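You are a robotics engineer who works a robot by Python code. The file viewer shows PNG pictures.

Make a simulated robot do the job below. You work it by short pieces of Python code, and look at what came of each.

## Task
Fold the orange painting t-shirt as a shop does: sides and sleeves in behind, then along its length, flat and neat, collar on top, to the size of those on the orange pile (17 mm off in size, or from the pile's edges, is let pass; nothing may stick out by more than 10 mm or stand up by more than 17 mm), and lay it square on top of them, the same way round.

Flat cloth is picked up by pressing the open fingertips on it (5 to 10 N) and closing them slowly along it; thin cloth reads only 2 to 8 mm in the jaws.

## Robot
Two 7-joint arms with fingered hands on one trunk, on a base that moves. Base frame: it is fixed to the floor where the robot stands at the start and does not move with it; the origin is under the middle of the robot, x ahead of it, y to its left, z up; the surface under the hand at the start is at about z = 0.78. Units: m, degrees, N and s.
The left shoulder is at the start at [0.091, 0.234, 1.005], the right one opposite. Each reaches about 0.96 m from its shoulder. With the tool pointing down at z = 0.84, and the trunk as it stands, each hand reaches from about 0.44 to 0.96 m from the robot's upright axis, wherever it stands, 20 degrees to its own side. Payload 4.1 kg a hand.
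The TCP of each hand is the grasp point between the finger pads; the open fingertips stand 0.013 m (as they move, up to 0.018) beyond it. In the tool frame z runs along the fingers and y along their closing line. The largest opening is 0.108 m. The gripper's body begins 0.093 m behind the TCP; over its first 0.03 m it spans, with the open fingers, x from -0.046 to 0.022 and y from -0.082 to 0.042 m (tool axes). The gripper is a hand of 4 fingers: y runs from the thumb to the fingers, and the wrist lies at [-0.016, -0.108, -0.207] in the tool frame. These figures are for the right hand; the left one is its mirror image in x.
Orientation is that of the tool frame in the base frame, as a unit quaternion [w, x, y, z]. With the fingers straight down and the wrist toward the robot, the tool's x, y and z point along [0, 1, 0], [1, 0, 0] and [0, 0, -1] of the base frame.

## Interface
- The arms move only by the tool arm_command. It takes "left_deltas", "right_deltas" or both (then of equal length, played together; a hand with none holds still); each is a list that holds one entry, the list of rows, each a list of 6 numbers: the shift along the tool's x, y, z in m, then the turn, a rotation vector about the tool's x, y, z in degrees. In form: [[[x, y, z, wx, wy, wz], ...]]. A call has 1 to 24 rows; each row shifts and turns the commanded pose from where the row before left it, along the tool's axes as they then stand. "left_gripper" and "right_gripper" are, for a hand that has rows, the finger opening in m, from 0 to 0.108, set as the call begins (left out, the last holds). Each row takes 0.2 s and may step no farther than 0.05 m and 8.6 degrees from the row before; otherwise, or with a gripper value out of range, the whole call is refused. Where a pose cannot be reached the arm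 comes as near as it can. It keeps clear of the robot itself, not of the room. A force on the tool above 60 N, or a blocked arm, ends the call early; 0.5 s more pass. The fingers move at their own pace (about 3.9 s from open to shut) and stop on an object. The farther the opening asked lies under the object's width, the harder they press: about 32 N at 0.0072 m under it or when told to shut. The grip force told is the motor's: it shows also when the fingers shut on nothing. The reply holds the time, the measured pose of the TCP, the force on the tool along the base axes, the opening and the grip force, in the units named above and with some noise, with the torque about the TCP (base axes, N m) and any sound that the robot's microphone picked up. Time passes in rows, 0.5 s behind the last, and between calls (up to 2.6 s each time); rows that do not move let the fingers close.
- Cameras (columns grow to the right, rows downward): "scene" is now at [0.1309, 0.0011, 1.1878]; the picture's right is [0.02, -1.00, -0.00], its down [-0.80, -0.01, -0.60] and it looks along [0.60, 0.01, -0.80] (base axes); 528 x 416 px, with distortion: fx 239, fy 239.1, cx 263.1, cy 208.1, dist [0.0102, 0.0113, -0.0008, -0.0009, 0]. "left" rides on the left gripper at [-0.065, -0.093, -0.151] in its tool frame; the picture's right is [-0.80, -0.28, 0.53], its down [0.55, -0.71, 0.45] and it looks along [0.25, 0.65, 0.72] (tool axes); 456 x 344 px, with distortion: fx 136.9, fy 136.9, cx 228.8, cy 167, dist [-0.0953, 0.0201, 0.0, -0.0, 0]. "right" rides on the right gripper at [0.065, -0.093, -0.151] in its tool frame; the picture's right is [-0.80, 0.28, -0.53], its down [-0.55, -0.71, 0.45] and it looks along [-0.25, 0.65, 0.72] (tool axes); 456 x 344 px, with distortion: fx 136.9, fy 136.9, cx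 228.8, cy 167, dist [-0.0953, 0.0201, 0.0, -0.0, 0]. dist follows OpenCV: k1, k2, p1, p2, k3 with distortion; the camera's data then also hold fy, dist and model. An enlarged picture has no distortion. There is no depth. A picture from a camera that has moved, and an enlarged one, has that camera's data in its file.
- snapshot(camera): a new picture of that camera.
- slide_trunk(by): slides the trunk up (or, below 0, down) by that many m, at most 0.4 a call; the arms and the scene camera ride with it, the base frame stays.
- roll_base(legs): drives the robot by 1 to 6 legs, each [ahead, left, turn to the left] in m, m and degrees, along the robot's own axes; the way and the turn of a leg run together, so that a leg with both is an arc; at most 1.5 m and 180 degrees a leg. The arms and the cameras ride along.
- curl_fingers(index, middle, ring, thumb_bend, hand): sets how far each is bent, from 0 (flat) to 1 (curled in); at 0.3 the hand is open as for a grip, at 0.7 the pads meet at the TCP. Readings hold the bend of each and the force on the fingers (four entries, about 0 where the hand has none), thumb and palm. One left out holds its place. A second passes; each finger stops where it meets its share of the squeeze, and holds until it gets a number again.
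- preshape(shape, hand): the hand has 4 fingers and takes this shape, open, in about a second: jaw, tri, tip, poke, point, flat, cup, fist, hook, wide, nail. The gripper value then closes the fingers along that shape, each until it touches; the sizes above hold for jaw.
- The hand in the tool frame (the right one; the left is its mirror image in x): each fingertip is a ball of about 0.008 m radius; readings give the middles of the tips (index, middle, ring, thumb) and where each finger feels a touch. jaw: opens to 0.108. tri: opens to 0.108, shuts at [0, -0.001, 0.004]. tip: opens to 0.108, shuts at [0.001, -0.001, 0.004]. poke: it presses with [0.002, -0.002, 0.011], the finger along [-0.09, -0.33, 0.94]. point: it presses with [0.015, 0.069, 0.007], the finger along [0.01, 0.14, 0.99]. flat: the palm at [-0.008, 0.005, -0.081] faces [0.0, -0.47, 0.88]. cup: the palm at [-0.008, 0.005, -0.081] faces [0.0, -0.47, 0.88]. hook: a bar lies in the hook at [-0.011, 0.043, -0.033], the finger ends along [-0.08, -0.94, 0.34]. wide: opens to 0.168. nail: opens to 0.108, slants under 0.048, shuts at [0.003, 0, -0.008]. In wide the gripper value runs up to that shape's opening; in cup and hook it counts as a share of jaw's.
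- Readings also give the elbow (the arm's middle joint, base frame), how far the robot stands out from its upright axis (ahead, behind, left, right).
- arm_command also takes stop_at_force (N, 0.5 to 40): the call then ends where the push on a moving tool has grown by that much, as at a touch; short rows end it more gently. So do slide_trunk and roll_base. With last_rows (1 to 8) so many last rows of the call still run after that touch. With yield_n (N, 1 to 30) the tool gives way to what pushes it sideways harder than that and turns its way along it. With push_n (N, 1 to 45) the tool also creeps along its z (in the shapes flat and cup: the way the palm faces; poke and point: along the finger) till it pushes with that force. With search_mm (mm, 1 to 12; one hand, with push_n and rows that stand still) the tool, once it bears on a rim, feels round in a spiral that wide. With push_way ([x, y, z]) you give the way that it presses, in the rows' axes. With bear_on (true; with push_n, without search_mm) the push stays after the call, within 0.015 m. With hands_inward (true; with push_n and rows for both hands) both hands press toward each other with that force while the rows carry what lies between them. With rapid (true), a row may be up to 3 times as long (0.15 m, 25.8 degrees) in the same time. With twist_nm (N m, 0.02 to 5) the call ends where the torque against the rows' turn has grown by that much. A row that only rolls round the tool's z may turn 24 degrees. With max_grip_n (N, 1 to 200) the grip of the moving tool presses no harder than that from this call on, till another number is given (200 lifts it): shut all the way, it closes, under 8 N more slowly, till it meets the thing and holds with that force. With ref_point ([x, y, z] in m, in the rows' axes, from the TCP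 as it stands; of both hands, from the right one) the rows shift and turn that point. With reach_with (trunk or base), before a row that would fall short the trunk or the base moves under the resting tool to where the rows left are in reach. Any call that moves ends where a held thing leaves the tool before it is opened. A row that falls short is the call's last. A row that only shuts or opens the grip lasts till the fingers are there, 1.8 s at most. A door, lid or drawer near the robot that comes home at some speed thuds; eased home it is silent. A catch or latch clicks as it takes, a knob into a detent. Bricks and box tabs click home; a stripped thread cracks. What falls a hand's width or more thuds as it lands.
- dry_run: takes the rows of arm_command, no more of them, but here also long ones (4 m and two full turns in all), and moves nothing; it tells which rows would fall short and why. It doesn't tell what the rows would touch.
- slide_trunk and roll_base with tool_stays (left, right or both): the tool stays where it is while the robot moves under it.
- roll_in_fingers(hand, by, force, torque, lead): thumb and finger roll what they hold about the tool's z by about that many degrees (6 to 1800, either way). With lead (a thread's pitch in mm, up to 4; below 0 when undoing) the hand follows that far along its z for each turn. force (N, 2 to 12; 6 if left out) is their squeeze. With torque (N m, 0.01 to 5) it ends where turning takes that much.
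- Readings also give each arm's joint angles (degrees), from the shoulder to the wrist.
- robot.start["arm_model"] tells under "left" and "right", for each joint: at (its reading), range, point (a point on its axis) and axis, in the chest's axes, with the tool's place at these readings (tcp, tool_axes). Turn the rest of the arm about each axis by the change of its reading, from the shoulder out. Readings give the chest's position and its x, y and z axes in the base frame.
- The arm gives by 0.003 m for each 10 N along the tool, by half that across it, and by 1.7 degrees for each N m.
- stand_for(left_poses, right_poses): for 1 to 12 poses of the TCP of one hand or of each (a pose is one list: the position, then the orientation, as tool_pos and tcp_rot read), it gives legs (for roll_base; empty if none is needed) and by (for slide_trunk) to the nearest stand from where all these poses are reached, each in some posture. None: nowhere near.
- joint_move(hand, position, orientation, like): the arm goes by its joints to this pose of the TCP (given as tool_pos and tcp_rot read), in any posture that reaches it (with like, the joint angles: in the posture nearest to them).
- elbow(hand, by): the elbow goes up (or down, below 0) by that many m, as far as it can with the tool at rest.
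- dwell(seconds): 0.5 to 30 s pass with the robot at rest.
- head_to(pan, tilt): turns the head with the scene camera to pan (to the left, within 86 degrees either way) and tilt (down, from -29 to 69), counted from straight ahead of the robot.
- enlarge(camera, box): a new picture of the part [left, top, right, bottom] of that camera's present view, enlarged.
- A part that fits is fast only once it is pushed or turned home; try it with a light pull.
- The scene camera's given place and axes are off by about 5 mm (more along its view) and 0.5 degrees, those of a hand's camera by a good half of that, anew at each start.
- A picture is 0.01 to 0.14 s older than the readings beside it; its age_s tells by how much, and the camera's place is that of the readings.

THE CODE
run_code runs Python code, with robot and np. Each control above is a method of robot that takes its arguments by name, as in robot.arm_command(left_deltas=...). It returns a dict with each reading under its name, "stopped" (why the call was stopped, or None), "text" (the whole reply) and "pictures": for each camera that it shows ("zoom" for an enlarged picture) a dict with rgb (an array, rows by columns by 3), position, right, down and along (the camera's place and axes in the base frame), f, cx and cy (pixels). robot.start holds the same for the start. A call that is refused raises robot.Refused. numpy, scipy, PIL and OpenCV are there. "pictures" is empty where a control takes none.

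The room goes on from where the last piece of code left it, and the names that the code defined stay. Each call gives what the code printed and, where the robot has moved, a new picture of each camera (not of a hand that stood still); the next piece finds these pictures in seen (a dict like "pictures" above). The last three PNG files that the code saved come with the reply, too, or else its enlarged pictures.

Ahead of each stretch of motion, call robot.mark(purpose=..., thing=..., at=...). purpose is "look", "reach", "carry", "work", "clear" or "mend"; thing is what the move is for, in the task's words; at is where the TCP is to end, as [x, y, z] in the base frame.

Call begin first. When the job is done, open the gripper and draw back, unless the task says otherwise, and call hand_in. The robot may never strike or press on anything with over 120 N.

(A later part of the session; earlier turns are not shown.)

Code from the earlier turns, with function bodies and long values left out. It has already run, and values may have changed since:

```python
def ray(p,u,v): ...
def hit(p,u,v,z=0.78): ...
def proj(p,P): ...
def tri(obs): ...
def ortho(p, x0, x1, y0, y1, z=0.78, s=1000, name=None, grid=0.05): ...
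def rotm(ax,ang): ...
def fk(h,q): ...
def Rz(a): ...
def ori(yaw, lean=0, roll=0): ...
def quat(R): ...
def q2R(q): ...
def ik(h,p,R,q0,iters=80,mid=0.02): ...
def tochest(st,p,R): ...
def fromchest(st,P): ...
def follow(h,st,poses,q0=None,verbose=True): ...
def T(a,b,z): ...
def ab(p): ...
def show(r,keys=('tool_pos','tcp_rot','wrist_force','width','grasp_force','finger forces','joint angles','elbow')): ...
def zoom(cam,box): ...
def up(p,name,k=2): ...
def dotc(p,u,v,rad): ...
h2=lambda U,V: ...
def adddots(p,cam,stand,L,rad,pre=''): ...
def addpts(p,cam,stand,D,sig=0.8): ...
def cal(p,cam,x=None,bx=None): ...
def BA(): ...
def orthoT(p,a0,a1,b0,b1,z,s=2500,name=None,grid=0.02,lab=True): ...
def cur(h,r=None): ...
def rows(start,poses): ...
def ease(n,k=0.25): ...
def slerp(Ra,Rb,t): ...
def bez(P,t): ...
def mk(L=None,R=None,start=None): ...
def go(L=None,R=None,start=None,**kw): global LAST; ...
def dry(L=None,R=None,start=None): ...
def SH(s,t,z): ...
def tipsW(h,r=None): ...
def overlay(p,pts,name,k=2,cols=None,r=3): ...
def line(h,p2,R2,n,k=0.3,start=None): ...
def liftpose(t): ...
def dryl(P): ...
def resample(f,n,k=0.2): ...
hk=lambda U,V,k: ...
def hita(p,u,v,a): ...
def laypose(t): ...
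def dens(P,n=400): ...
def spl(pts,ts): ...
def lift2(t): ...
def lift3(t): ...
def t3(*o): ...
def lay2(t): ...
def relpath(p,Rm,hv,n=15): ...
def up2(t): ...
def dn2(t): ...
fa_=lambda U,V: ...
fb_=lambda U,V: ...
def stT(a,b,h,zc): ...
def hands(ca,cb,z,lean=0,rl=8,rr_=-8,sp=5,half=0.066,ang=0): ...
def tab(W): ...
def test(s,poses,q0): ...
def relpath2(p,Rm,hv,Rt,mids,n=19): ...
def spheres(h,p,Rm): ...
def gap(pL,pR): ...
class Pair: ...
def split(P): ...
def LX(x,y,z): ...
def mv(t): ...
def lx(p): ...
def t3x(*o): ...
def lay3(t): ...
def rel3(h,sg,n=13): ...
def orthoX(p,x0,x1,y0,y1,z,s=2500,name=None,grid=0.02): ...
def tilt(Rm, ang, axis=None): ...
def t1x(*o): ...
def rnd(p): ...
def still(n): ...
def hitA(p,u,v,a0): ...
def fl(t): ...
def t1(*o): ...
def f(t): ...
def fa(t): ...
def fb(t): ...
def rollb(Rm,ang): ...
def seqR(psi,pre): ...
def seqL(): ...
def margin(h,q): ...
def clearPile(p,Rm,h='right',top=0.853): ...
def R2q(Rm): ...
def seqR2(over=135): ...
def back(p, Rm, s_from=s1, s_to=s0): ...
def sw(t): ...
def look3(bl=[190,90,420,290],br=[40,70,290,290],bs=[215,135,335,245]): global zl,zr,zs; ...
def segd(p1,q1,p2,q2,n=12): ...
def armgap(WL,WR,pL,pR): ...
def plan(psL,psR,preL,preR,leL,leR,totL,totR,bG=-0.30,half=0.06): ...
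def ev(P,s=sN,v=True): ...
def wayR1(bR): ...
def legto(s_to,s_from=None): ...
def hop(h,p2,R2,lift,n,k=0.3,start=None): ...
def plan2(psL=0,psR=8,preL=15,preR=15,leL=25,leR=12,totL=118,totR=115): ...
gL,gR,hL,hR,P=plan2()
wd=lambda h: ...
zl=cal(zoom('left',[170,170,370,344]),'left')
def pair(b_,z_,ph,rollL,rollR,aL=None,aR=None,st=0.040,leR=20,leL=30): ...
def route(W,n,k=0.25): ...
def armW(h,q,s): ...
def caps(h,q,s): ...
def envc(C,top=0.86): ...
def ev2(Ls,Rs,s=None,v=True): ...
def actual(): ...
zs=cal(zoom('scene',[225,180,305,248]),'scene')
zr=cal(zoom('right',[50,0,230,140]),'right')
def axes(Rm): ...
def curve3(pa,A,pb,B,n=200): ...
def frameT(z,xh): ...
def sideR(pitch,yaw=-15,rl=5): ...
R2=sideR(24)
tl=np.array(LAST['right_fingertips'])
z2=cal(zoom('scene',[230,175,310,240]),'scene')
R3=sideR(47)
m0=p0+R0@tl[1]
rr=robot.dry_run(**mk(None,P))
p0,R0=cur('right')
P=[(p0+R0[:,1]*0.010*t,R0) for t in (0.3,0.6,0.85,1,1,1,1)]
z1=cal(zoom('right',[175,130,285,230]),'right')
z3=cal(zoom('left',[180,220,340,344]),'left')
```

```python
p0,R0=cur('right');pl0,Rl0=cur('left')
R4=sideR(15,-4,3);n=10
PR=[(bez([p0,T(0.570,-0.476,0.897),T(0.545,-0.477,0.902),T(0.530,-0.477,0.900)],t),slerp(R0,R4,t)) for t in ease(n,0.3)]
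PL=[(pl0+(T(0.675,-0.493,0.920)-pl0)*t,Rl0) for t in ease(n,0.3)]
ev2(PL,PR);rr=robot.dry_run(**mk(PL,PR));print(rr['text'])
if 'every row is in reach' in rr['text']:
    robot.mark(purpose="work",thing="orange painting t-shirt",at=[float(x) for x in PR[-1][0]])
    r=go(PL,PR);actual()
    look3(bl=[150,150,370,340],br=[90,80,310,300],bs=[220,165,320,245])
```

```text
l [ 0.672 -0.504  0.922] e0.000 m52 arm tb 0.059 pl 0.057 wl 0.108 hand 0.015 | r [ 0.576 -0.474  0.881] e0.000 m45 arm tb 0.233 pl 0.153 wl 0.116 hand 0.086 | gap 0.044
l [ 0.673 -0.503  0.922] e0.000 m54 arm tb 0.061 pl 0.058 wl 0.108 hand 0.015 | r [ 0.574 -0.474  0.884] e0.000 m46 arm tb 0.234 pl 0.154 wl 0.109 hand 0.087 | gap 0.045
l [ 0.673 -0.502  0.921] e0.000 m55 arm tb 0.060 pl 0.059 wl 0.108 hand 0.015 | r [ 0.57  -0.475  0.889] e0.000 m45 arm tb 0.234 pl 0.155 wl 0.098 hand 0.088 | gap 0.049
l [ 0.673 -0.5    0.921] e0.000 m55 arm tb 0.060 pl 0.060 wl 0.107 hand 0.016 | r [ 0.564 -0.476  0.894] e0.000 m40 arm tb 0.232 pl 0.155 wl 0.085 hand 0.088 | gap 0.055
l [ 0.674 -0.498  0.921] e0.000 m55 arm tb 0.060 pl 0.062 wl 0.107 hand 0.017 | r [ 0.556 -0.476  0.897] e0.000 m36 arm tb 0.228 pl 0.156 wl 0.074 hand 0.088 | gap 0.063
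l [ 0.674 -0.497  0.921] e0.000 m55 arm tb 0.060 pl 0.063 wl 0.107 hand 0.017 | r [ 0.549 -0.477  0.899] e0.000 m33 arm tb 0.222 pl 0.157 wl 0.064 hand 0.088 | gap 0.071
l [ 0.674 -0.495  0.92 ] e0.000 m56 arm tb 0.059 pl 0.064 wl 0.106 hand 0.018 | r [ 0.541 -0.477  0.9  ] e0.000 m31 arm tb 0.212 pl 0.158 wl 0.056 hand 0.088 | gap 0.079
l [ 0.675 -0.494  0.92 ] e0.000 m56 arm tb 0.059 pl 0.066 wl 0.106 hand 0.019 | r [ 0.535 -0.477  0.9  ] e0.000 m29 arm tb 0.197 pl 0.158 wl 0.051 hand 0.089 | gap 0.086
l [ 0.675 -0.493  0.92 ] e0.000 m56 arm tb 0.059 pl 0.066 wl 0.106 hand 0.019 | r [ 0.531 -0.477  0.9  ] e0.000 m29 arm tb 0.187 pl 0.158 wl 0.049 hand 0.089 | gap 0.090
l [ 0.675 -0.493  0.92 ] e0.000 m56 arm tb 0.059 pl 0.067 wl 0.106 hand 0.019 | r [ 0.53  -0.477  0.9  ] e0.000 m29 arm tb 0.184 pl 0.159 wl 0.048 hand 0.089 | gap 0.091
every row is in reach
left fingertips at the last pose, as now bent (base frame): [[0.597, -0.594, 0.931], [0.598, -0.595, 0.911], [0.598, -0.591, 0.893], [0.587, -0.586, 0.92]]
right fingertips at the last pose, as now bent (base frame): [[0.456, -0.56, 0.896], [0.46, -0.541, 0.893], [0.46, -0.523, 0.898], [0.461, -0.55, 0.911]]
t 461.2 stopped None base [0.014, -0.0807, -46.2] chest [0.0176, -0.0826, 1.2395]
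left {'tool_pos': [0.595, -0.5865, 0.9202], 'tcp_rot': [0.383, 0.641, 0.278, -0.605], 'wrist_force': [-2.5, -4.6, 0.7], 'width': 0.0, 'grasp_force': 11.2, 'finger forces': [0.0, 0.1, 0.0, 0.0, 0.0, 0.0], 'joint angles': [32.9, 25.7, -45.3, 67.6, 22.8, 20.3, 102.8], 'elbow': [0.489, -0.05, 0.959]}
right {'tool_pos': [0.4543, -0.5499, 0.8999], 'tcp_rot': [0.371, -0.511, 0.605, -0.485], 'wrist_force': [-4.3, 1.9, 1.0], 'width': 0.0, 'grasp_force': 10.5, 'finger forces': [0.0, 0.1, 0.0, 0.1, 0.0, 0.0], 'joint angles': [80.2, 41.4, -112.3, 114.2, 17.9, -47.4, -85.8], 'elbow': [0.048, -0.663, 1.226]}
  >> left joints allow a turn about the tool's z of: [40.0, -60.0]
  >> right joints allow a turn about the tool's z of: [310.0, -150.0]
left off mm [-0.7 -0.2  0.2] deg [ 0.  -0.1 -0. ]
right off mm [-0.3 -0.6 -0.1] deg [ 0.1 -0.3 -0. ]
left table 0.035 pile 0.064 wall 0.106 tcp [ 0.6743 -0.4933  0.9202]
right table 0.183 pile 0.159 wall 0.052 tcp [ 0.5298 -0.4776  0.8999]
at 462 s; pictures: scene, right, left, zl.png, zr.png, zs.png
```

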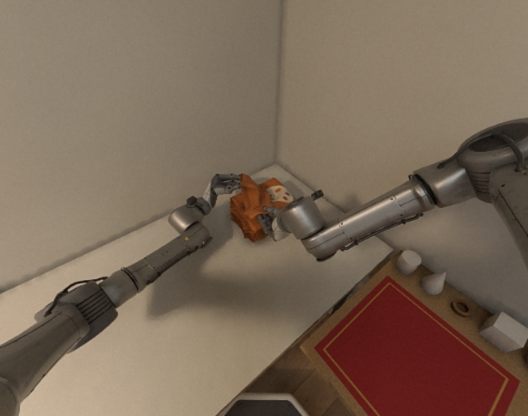

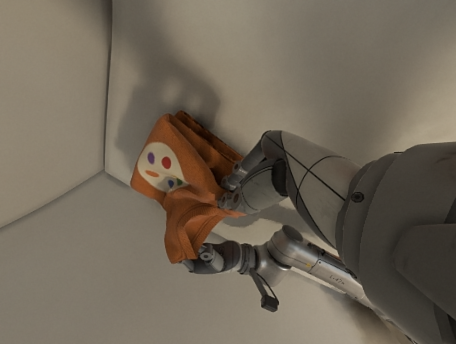

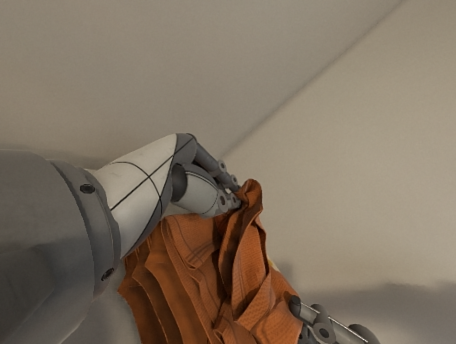

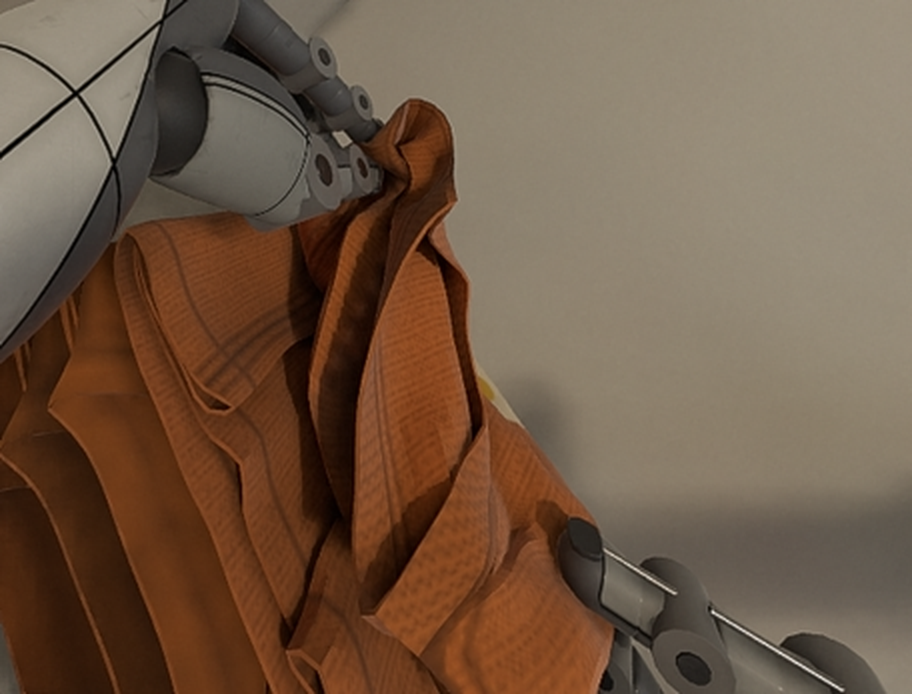

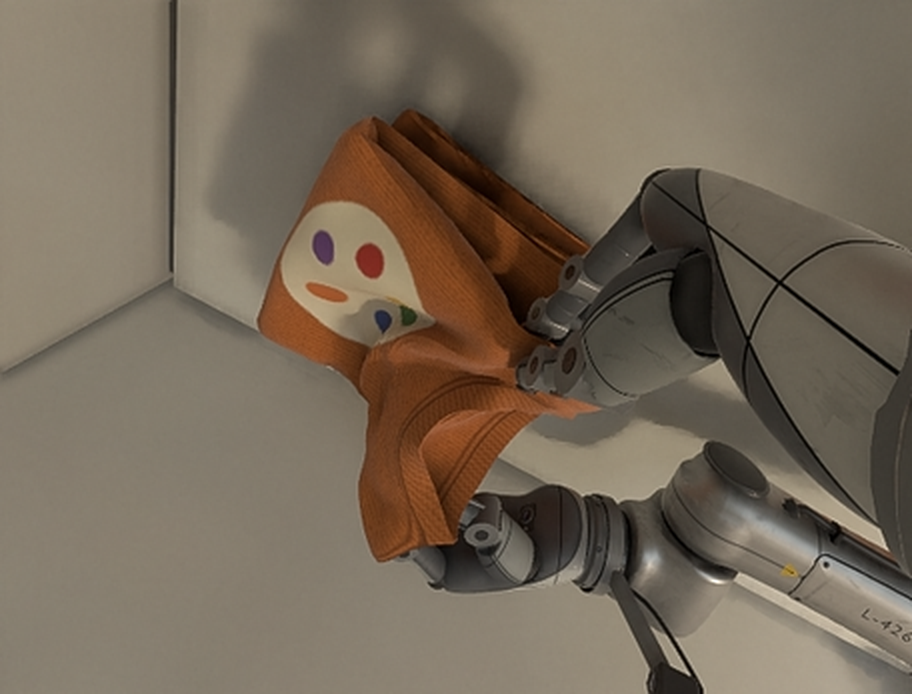

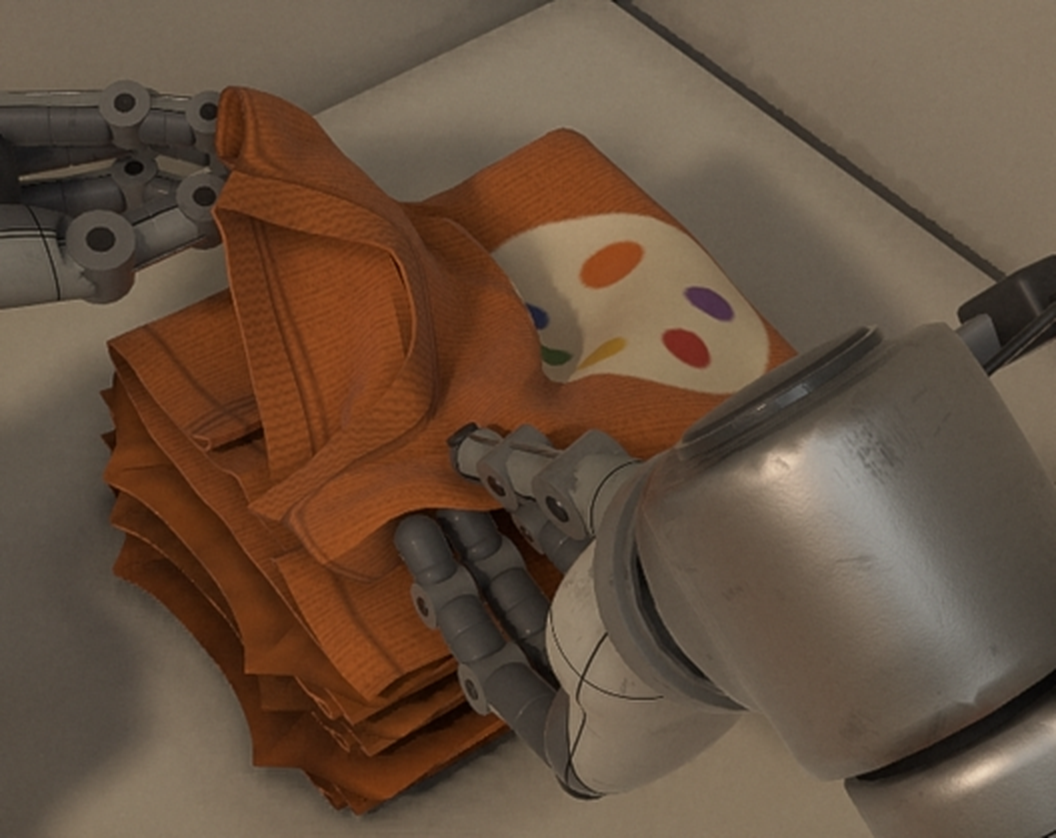

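```python
print('near collar tip',t3((zs,250,512),(zl,362,615)))
print('far collar tip',t3((zs,215,208),(zl,452,205)),t3((zs,215,208),(zr,456,545)))
print('far fold',t3((zs,563,130),(zr,260,322)))
print('far shoulder',t3((zs,228,90),(zr,380,562)),t3((zs,228,90),(zl,415,100)))
print('orange dot',t3((zs,611,264),(zr,327,293)),'purple',t3((zs,709,303),(zr,323,247)),'red',t3((zs,686,348),(zr,370,260)),'blue',t3((zs,535,317),(zr,383,320)))
print('near shoulder',ab(hit(zs,*h2(335,565),0.875)))
print('hem corners',t3((zs,110,345),(zl,120,240)),t3((zs,205,448),(zl,222,410)),t3((zs,275,560),(zl,290,652)))
curve3(zs,[(520,152),(470,180),(420,203)],zr,[(260,322),(290,350),(330,368),(360,392)])
print('near fold',ab(hit(zr,*h2(372,118),0.862)))
z1=cal(zoom('right',[120,105,250,275]),'right');up(z1,'a.png',2)
z3=cal(zoom('left',[170,170,330,344]),'left');up(z3,'c.png',2)
```

```text
near collar tip (array([ 0.5847, -0.4253,  0.8775]), array([0., 0.]))
far collar tip (array([ 0.6392, -0.4552,  0.9466]), array([1.1, 1.1])) (array([ 0.6371, -0.454 ,  0.9508]), array([0.6, 0.6]))
far fold (array([ 0.6809, -0.6285,  0.8656]), array([0.6, 0.6]))
far shoulder (array([ 0.6702, -0.4818,  0.9617]), array([0.5, 0.5])) (array([ 0.6748, -0.4847,  0.9559]), array([0.8, 0.8]))
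orange dot (array([ 0.6086, -0.5907,  0.8725]), array([0.7, 0.7])) purple (array([ 0.5658, -0.5967,  0.8824]), array([0.6, 0.6])) red (array([ 0.5483, -0.5706,  0.8903]), array([0.5, 0.5])) blue (array([ 0.6054, -0.5547,  0.8712]), array([1.1, 1.1]))
near shoulder [ 0.5528 -0.4347  0.875 ]
hem corners (array([ 0.6942, -0.4398,  0.8542]), array([1.8, 1.8])) (array([ 0.6332, -0.4389,  0.8576]), array([0.4, 0.4])) (array([ 0.5829, -0.4314,  0.8516]), array([0.4, 0.4]))
(520, 152) [293. 351.] [ 0.6635 -0.594   0.8835] [0.1 0.1]
(470, 180) [326. 366.] [ 0.664  -0.5721  0.8816] [0. 0.]
(420, 203) [358. 390.] [ 0.6572 -0.5454  0.8899] [0. 0.]
near fold [ 0.4984 -0.6034  0.862 ]
at 462 s; pictures: a.png, c.png
```

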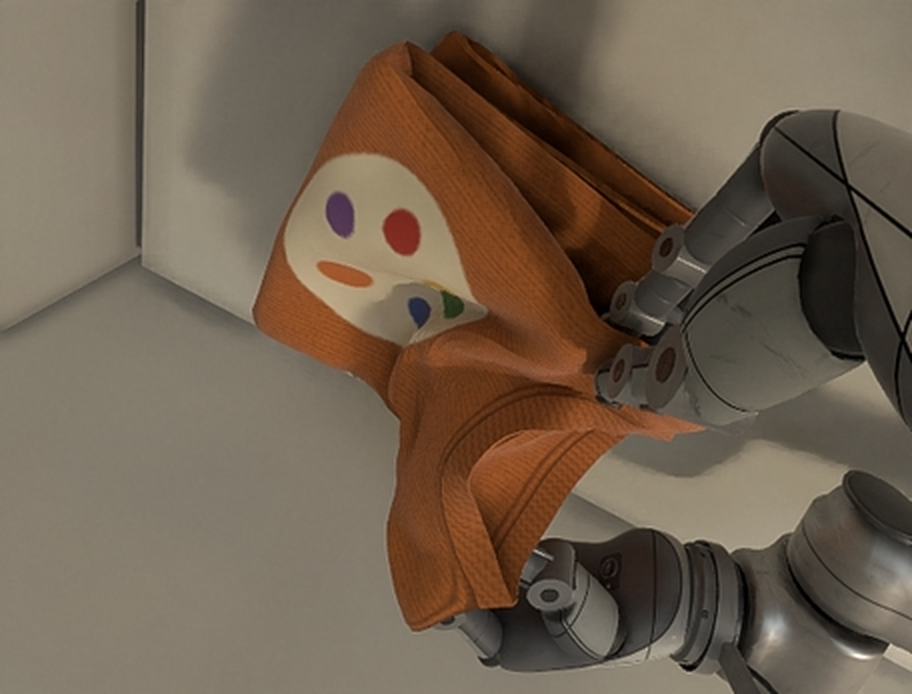

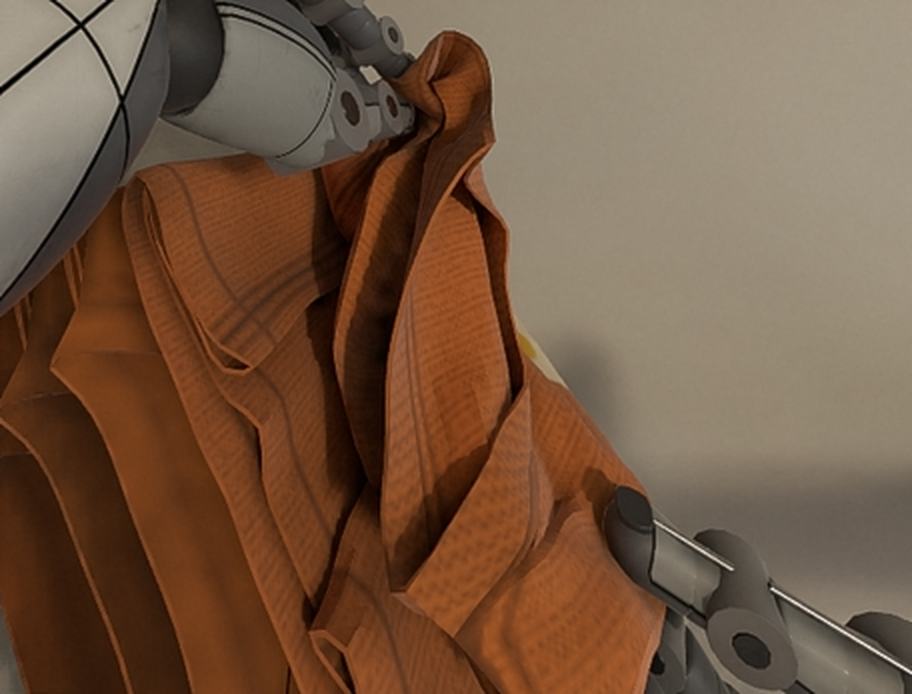

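```python
p0,R0=cur('right');pl0,Rl0=cur('left');n=5
PR=line('right',T(0.524,-0.476,0.886),sideR(12,-8,3),n)
PL=line('left',T(0.683,-0.481,0.911),Rl0,n)
ev2(PL,PR);rr=robot.dry_run(**mk(PL,PR));print(rr['text'])
if 'every row is in reach' in rr['text']:
    robot.mark(purpose="work",thing="orange painting t-shirt",at=[float(x) for x in PL[-1][0]])
    r=go(PL,PR);actual()
    look3(bl=[150,150,370,340],br=[110,90,280,280],bs=[220,165,320,245])
```

```text
l [ 0.675 -0.492  0.919] e0.000 m54 arm tb 0.056 pl 0.067 wl 0.106 hand 0.019 | r [ 0.529 -0.477  0.899] e0.000 m29 arm tb 0.180 pl 0.158 wl 0.047 hand 0.088 | gap 0.092
l [ 0.677 -0.489  0.917] e0.000 m56 arm tb 0.057 pl 0.070 wl 0.103 hand 0.020 | r [ 0.528 -0.477  0.895] e0.000 m29 arm tb 0.173 pl 0.155 wl 0.050 hand 0.085 | gap 0.095
l [ 0.68  -0.485  0.914] e0.000 m56 arm tb 0.054 pl 0.072 wl 0.101 hand 0.021 | r [ 0.526 -0.477  0.891] e0.000 m29 arm tb 0.166 pl 0.152 wl 0.053 hand 0.082 | gap 0.099
l [ 0.682 -0.482  0.912] e0.000 m57 arm tb 0.052 pl 0.075 wl 0.098 hand 0.022 | r [ 0.525 -0.476  0.887] e0.000 m30 arm tb 0.159 pl 0.149 wl 0.055 hand 0.080 | gap 0.103
l [ 0.683 -0.481  0.911] e0.000 m57 arm tb 0.051 pl 0.076 wl 0.098 hand 0.023 | r [ 0.524 -0.476  0.886] e0.000 m30 arm tb 0.156 pl 0.148 wl 0.056 hand 0.079 | gap 0.104
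every row is in reach
left fingertips at the last pose, as now bent (base frame): [[0.607, -0.583, 0.922], [0.609, -0.584, 0.902], [0.608, -0.58, 0.884], [0.597, -0.575, 0.911]]
right fingertips at the last pose, as now bent (base frame): [[0.45, -0.557, 0.884], [0.455, -0.539, 0.88], [0.456, -0.521, 0.884], [0.456, -0.549, 0.897]]
t 463.3 stopped None base [0.014, -0.0808, -46.2] chest [0.0178, -0.0824, 1.2402]
left {'tool_pos': [0.6056, -0.5755, 0.9107], 'tcp_rot': [0.383, 0.641, 0.278, -0.605], 'wrist_force': [-3.6, -4.4, 1.7], 'width': 0.0, 'grasp_force': 10.9, 'finger forces': [0.0, 0.0, 0.1, 0.1, 0.0, 0.0], 'joint angles': [32.6, 26.2, -45.5, 65.1, 20.5, 23.3, 105.5], 'elbow': [0.49, -0.046, 0.959]}
right {'tool_pos': [0.4487, -0.5472, 0.8858], 'tcp_rot': [0.362, -0.483, 0.609, -0.515], 'wrist_force': [-3.4, 3.1, 1.8], 'width': 0.0, 'grasp_force': 11.1, 'finger forces': [0.0, 0.0, 0.0, 0.0, 0.1, 0.0], 'joint angles': [75.8, 39.8, -111.2, 113.5, 12.0, -53.1, -81.4], 'elbow': [0.046, -0.66, 1.196]}
  >> left joints allow a turn about the tool's z of: [30.0, -60.0]
  >> right joints allow a turn about the tool's z of: [230.0, -150.0]
left off mm [ 0.2  0.1 -0.3] deg [0. 0. 0.]
right off mm [-0.1  0.2 -0.2] deg [-0.4  0.1  0. ]
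left table 0.022 pile 0.073 wall 0.097 tcp [ 0.6832 -0.4809  0.9107]
right table 0.158 pile 0.148 wall 0.055 tcp [ 0.5238 -0.4758  0.8858]
at 464 s; pictures: scene, right, left, zl.png, zr.png, zs.png
```

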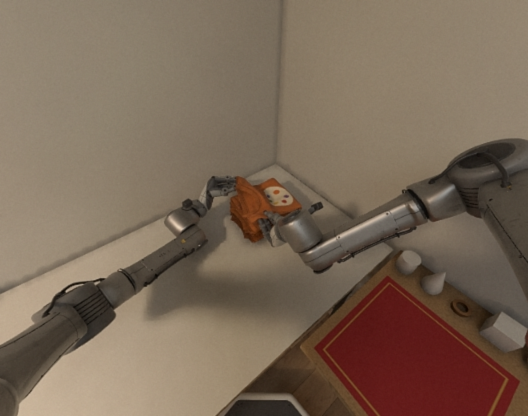

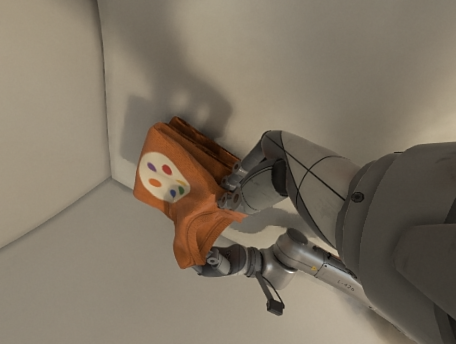

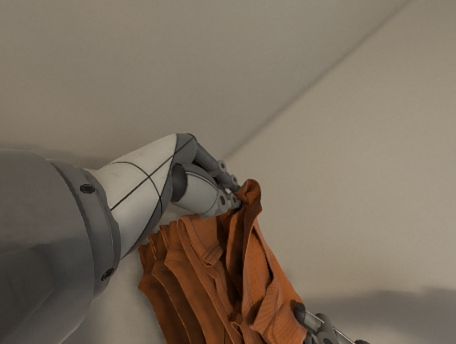

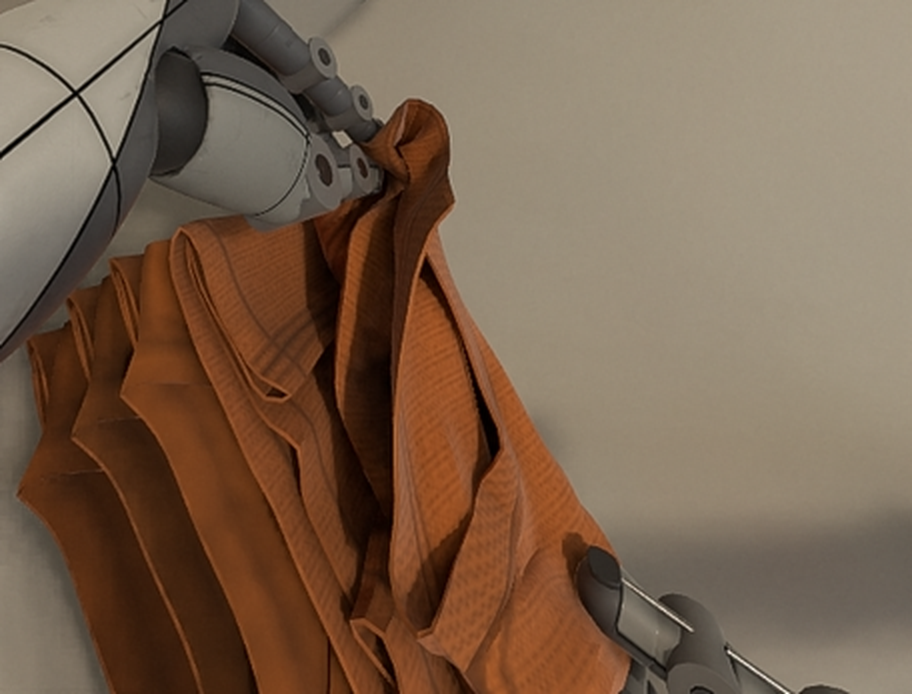

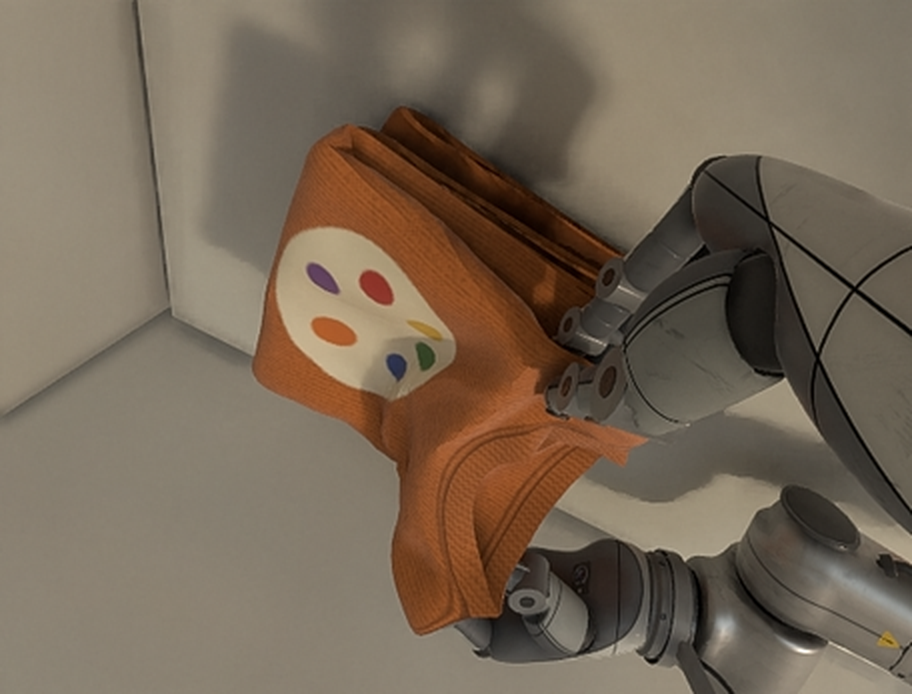

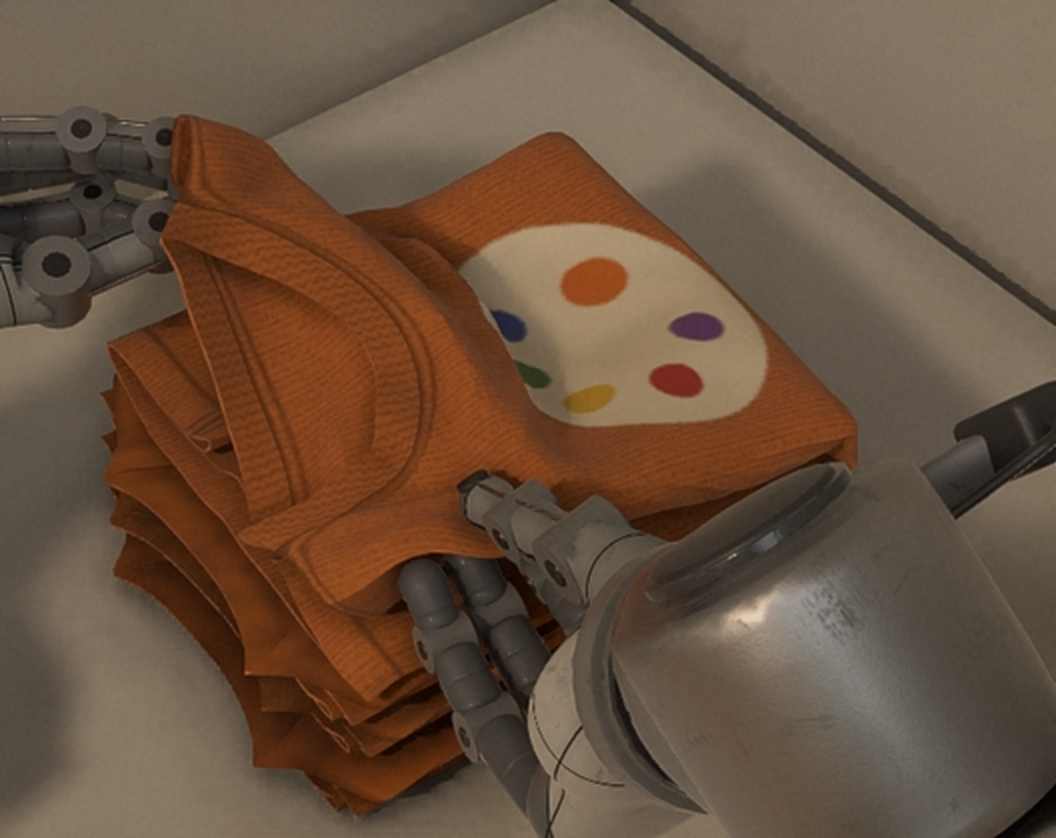

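```python
pl0,Rl0=cur('left')
R5=rollb(tilt(gL,-30),98)
PL=[(pl0,Rl0)]*2+[(bez([pl0,T(0.695,-0.455,0.911),T(0.712,-0.41,0.913),T(0.716,-0.385,0.925)],t),slerp(Rl0,R5,t)) for t in ease(10,0.3)]
ev2(PL,[cur('right')]*len(PL));rr=robot.dry_run(**mk(PL,None));print(rr['text'])
if 'every row is in reach' in rr['text']:
    robot.mark(purpose="clear",thing="orange painting t-shirt",at=[float(x) for x in PL[-1][0]])
    r=go(PL,None,left_gripper=0.022);actual()
    look3(bl=[170,170,390,344],br=[110,90,280,280],bs=[220,165,320,245])
```

```text
l [ 0.683 -0.481  0.911] e0.000 m55 arm tb 0.043 pl 0.076 wl 0.097 hand 0.023 | r [ 0.524 -0.476  0.886] e0.000 m30 arm tb 0.156 pl 0.148 wl 0.055 hand 0.079 | gap 0.104
l [ 0.683 -0.481  0.911] e0.000 m56 arm tb 0.050 pl 0.076 wl 0.097 hand 0.023 | r [ 0.524 -0.476  0.886] e0.000 m30 arm tb 0.156 pl 0.148 wl 0.056 hand 0.079 | gap 0.104
l [ 0.684 -0.479  0.911] e0.000 m57 arm tb 0.052 pl 0.078 wl 0.097 hand 0.025 | r [ 0.524 -0.476  0.886] e0.000 m30 arm tb 0.156 pl 0.148 wl 0.057 hand 0.079 | gap 0.105
l [ 0.687 -0.473  0.911] e0.000 m58 arm tb 0.055 pl 0.085 wl 0.094 hand 0.031 | r [ 0.524 -0.476  0.886] e0.000 m30 arm tb 0.156 pl 0.148 wl 0.057 hand 0.079 | gap 0.107
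l [ 0.691 -0.462  0.911] e0.000 m60 arm tb 0.060 pl 0.097 wl 0.089 hand 0.043 | r [ 0.524 -0.476  0.886] e0.000 m30 arm tb 0.156 pl 0.148 wl 0.057 hand 0.079 | gap 0.112
l [ 0.697 -0.448  0.912] e0.000 m63 arm tb 0.067 pl 0.113 wl 0.083 hand 0.054 | r [ 0.524 -0.476  0.886] e0.000 m30 arm tb 0.156 pl 0.148 wl 0.057 hand 0.079 | gap 0.120
l [ 0.703 -0.433  0.913] e0.000 m64 arm tb 0.074 pl 0.130 wl 0.078 hand 0.062 | r [ 0.524 -0.476  0.886] e0.000 m30 arm tb 0.156 pl 0.148 wl 0.057 hand 0.079 | gap 0.128
l [ 0.708 -0.418  0.916] e0.000 m62 arm tb 0.082 pl 0.147 wl 0.073 hand 0.070 | r [ 0.524 -0.476  0.886] e0.000 m30 arm tb 0.156 pl 0.148 wl 0.057 hand 0.079 | gap 0.136
l [ 0.712 -0.403  0.919] e0.000 m60 arm tb 0.091 pl 0.163 wl 0.068 hand 0.079 | r [ 0.524 -0.476  0.886] e0.000 m30 arm tb 0.156 pl 0.148 wl 0.057 hand 0.079 | gap 0.145
l [ 0.715 -0.393  0.922] e0.000 m58 arm tb 0.099 pl 0.176 wl 0.066 hand 0.087 | r [ 0.524 -0.476  0.886] e0.000 m30 arm tb 0.156 pl 0.148 wl 0.057 hand 0.079 | gap 0.152
l [ 0.716 -0.387  0.924] e0.000 m57 arm tb 0.104 pl 0.183 wl 0.064 hand 0.092 | r [ 0.524 -0.476  0.886] e0.000 m30 arm tb 0.156 pl 0.148 wl 0.057 hand 0.079 | gap 0.156
l [ 0.716 -0.385  0.925] e0.000 m56 arm tb 0.106 pl 0.185 wl 0.064 hand 0.094 | r [ 0.524 -0.476  0.886] e0.000 m30 arm tb 0.156 pl 0.148 wl 0.057 hand 0.079 | gap 0.157
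every row is in reach
left fingertips at the last pose, as now bent (base frame): [[0.654, -0.495, 0.935], [0.656, -0.493, 0.915], [0.656, -0.485, 0.898], [0.644, -0.485, 0.925]]
t 467.8 stopped None base [0.014, -0.0807, -46.2] chest [0.0181, -0.0818, 1.2402]
left {'tool_pos': [0.6527, -0.4857, 0.9255], 'tcp_rot': [0.326, 0.681, 0.325, -0.57], 'wrist_force': [-1.4, -3.8, 1.0], 'width': 0.0246, 'grasp_force': 0.1, 'finger forces': [0.0, 0.1, 0.0, 0.0, 0.1, 0.0], 'joint angles': [29.7, 44.3, -49.1, 80.3, 19.9, 14.6, 114.3], 'elbow': [0.543, 0.051, 1.007]}
right {'tool_pos': [0.4489, -0.5468, 0.8858], 'tcp_rot': [0.362, -0.483, 0.609, -0.515], 'wrist_force': [-3.6, 2.9, 1.9], 'width': 0.0, 'grasp_force': 11.1, 'finger forces': [0.1, 0.0, 0.0, 0.0, 0.1, 0.0], 'joint angles': [75.8, 39.8, -111.2, 113.5, 12.0, -53.1, -81.4], 'elbow': [0.046, -0.66, 1.196]}
  >> left joints allow a turn about the tool's z of: [60.0, -50.0]
left off mm [ 0.6 -0.2  0.5] deg [ 0.2  0.1 -0.1]
left table 0.065 pile 0.183 wall 0.064 tcp [ 0.7167 -0.3851  0.9255]
right table 0.158 pile 0.148 wall 0.055 tcp [ 0.524  -0.4754  0.8858]
at 468 s; pictures: scene, left, zl.png, zr.png, zs.png
```

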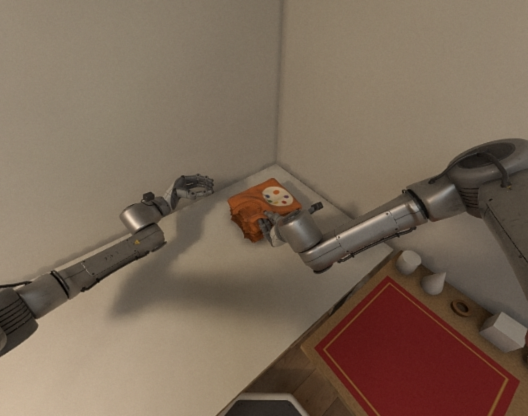

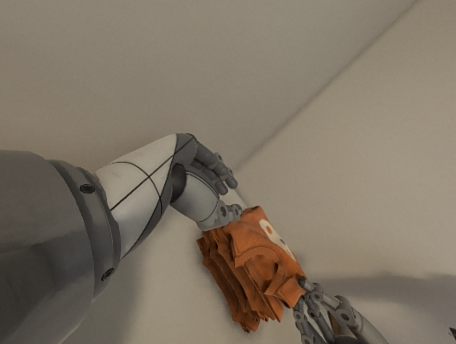

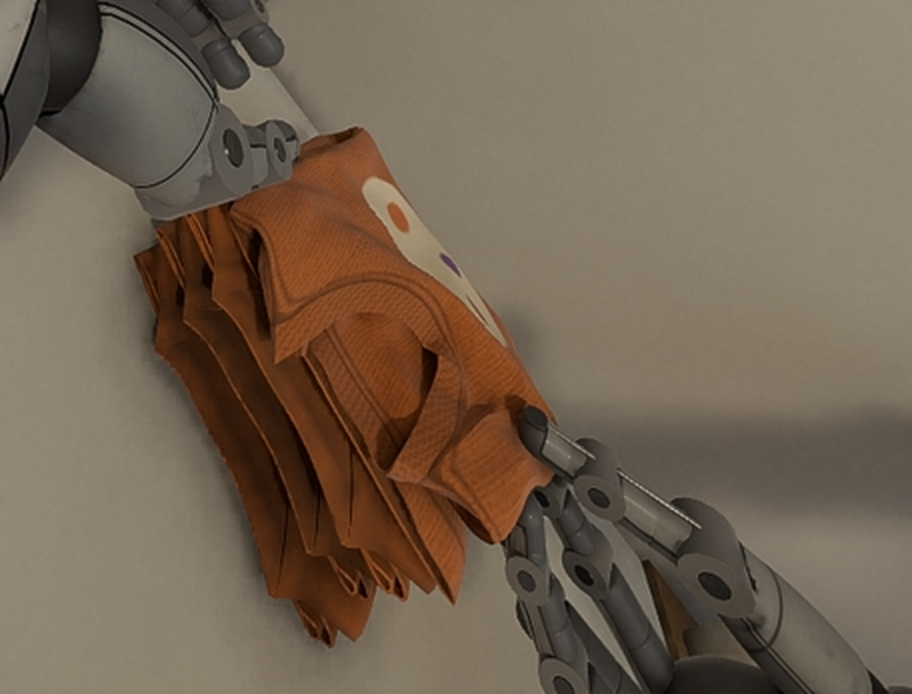

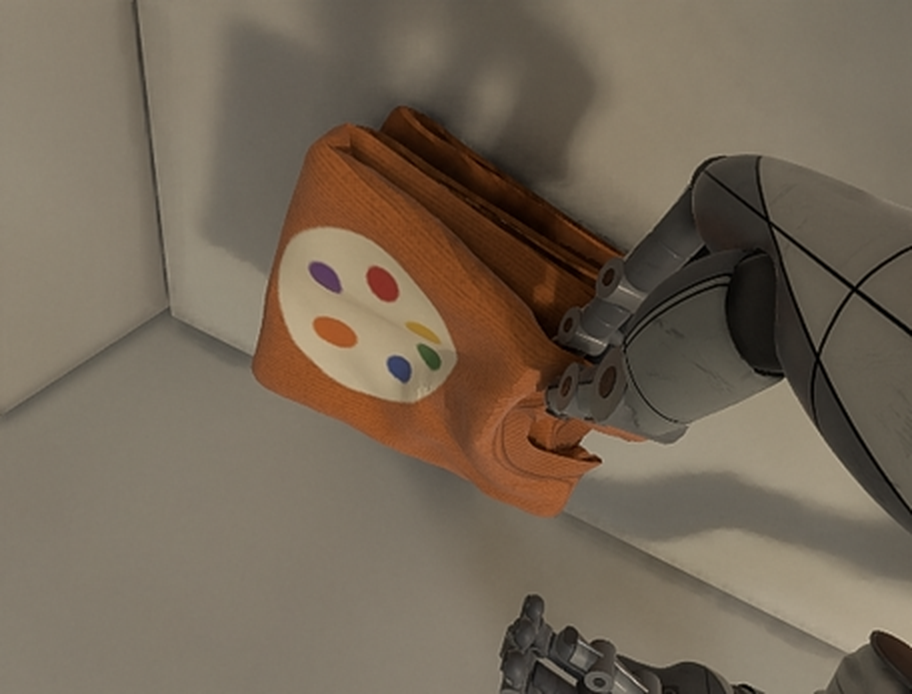

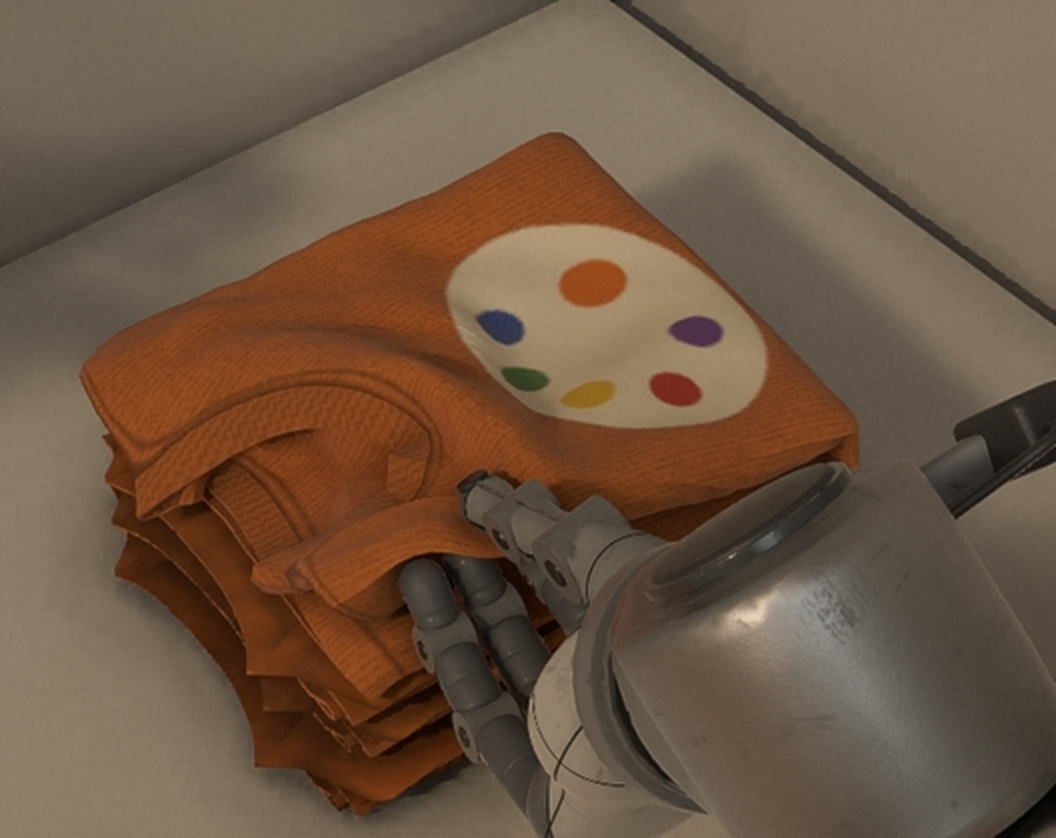

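```python
print('far shoulder',t3((zs,82,375),(zl,232,208)),t3((zs,82,375),(zr,556,516)))
print('far collar tip',t3((zs,138,515),(zl,276,362)),t3((zs,138,515),(zr,601,462)))
print('near collar tip',t3((zs,253,570),(zl,387,475)))
print('near shoulder',t3((zs,345,605),(zl,497,542)))
print('far fold',t3((zs,555,133),(zl,358,128)),t3((zs,555,133),(zr,255,378)))
print('near fold',t3((zs,856,420),(zr,345,126)))
print('hem near',t3((zs,375,697),(zl,455,604)))
print('pile tips far',t3((zs,105,479),(zl,214,301)),t3((zs,111,523),(zl,185,322)),t3((zs,116,575),(zl,157,352)))
print('pile tips near',t3((zs,246,673),(zl,349,548)),t3((zs,254,765),(zl,270,596)))
for nm,a_,b_ in (('orange',(593,283),(334,332)),('purple',(696,331),(325,276)),('red',(675,389),(382,283)),('blue',(501,326),(400,368)),('green',(525,379),(429,357)),('yellow',(588,394),(423,332))): print(nm,t3((zs,*a_),(zr,*b_)))
z3=cal(zoom('left',[215,215,320,335]),'left');up(z3,'c.png',2)
z2=cal(zoom('scene',[225,190,285,237]),'scene');up(z2,'b.png',2)
orthoT(zs,0.48,0.72,-0.67,-0.38,0.862,3000,'o.png')
```

```text
far shoulder (array([ 0.6879, -0.4247,  0.8584]), array([1.1, 1.1])) (array([ 0.6718, -0.4166,  0.8727]), array([1.3, 1.3]))
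far collar tip (array([ 0.6297, -0.4088,  0.848 ]), array([0.2, 0.2])) (array([ 0.6311, -0.4096,  0.8473]), array([0.5, 0.5]))
near collar tip (array([ 0.5758, -0.4175,  0.8606]), array([2.5, 2.5]))
near shoulder (array([ 0.5365, -0.426 ,  0.8775]), array([0.5, 0.5]))
far fold (array([ 0.6747, -0.6187,  0.8719]), array([1., 1.])) (array([ 0.6702, -0.6152,  0.8785]), array([0.7, 0.7]))
near fold (array([ 0.4938, -0.5974,  0.876 ]), array([6.3, 6.3]))
hem near (array([ 0.5232, -0.4263,  0.8466]), array([0.4, 0.4]))
pile tips far (array([ 0.6619, -0.4141,  0.833 ]), array([1., 1.])) (array([ 0.6614, -0.4137,  0.8122]), array([0.5, 0.5])) (array([ 0.6578, -0.411 ,  0.7908]), array([0.1, 0.1]))
pile tips near (array([ 0.5646, -0.4061,  0.8335]), array([0.3, 0.3])) (array([ 0.5619, -0.4038,  0.7896]), array([0.1, 0.1]))
orange (array([ 0.6094, -0.583 ,  0.868 ]), array([0.7, 0.7]))
purple (array([ 0.565 , -0.5904,  0.8742]), array([0.4, 0.4]))
red (array([ 0.5455, -0.5639,  0.8785]), array([0.4, 0.4]))
blue (array([ 0.6124, -0.545 ,  0.867 ]), array([0.3, 0.3]))
green (array([ 0.5841, -0.5329,  0.8721]), array([0.8, 0.8]))
yellow (array([ 0.5602, -0.5396,  0.8794]), array([0.4, 0.4]))
at 468 s; pictures: c.png, b.png, o.png
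```

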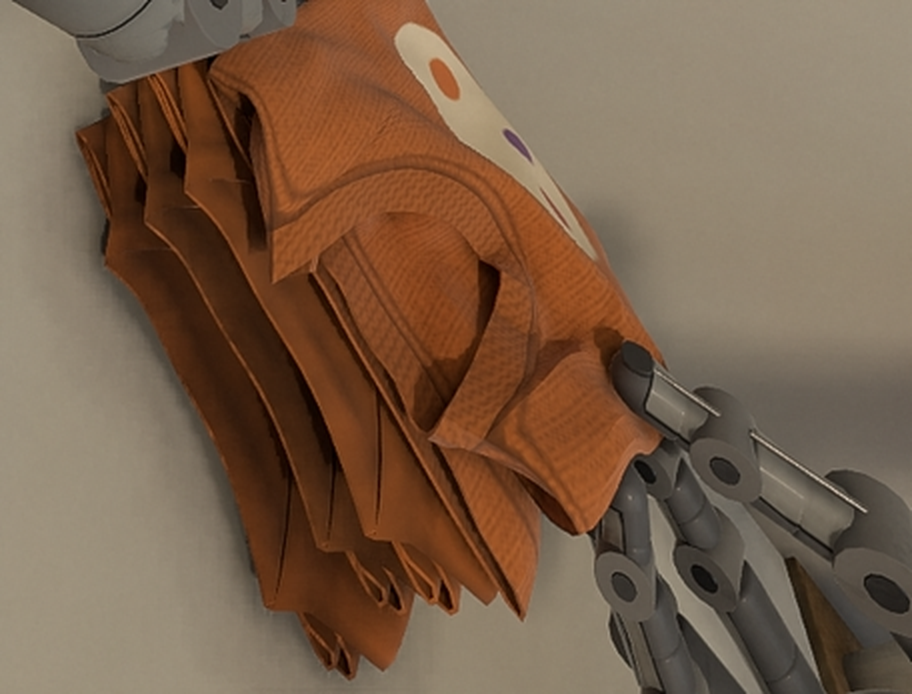

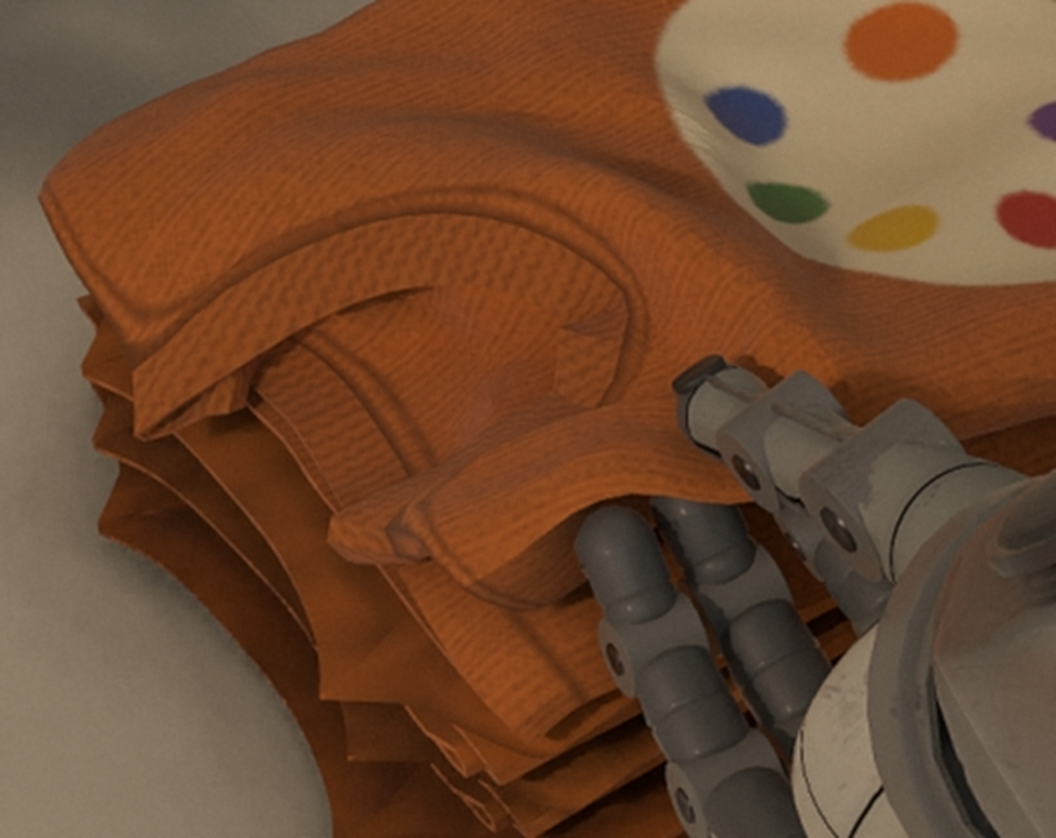

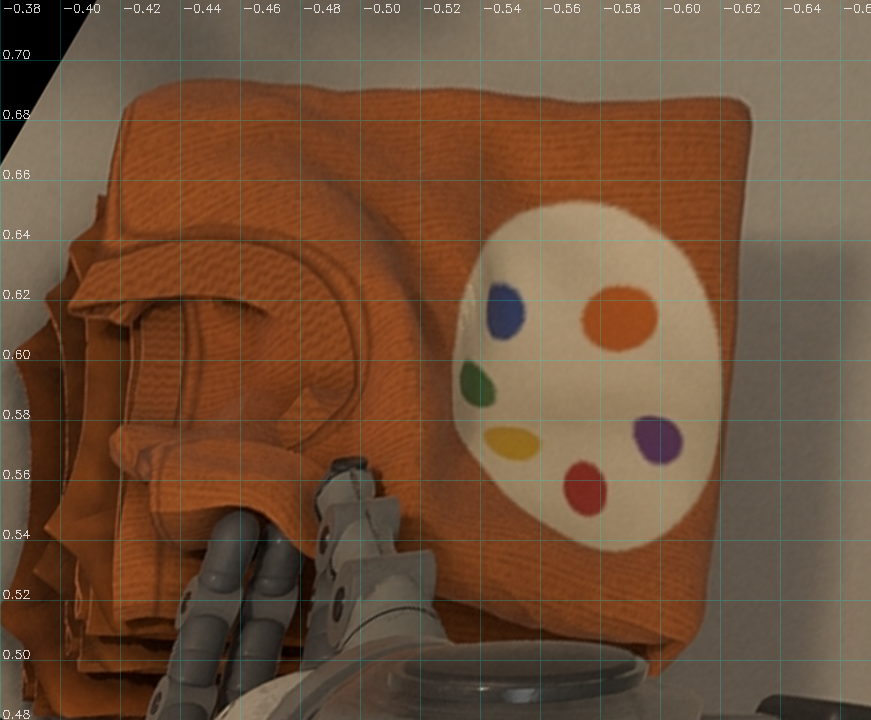

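```python
z1=cal(zoom('right',[150,105,240,175]),'right');up(z1,'a.png',2)
z3=cal(zoom('left',[190,215,260,275]),'left');up(z3,'c.png',2)
z2=cal(zoom('scene',[228,210,278,248]),'scene');up(z2,'b.png',2)
for p in (z1,z3,z2): print(ab(p['position']).round(4))
```

```text
[ 0.3891 -0.5162  1.0134]
[ 0.693  -0.2151  1.003 ]
[ 0.1319 -0.1631  1.4518]
at 468 s; pictures: a.png, c.png, b.png
```

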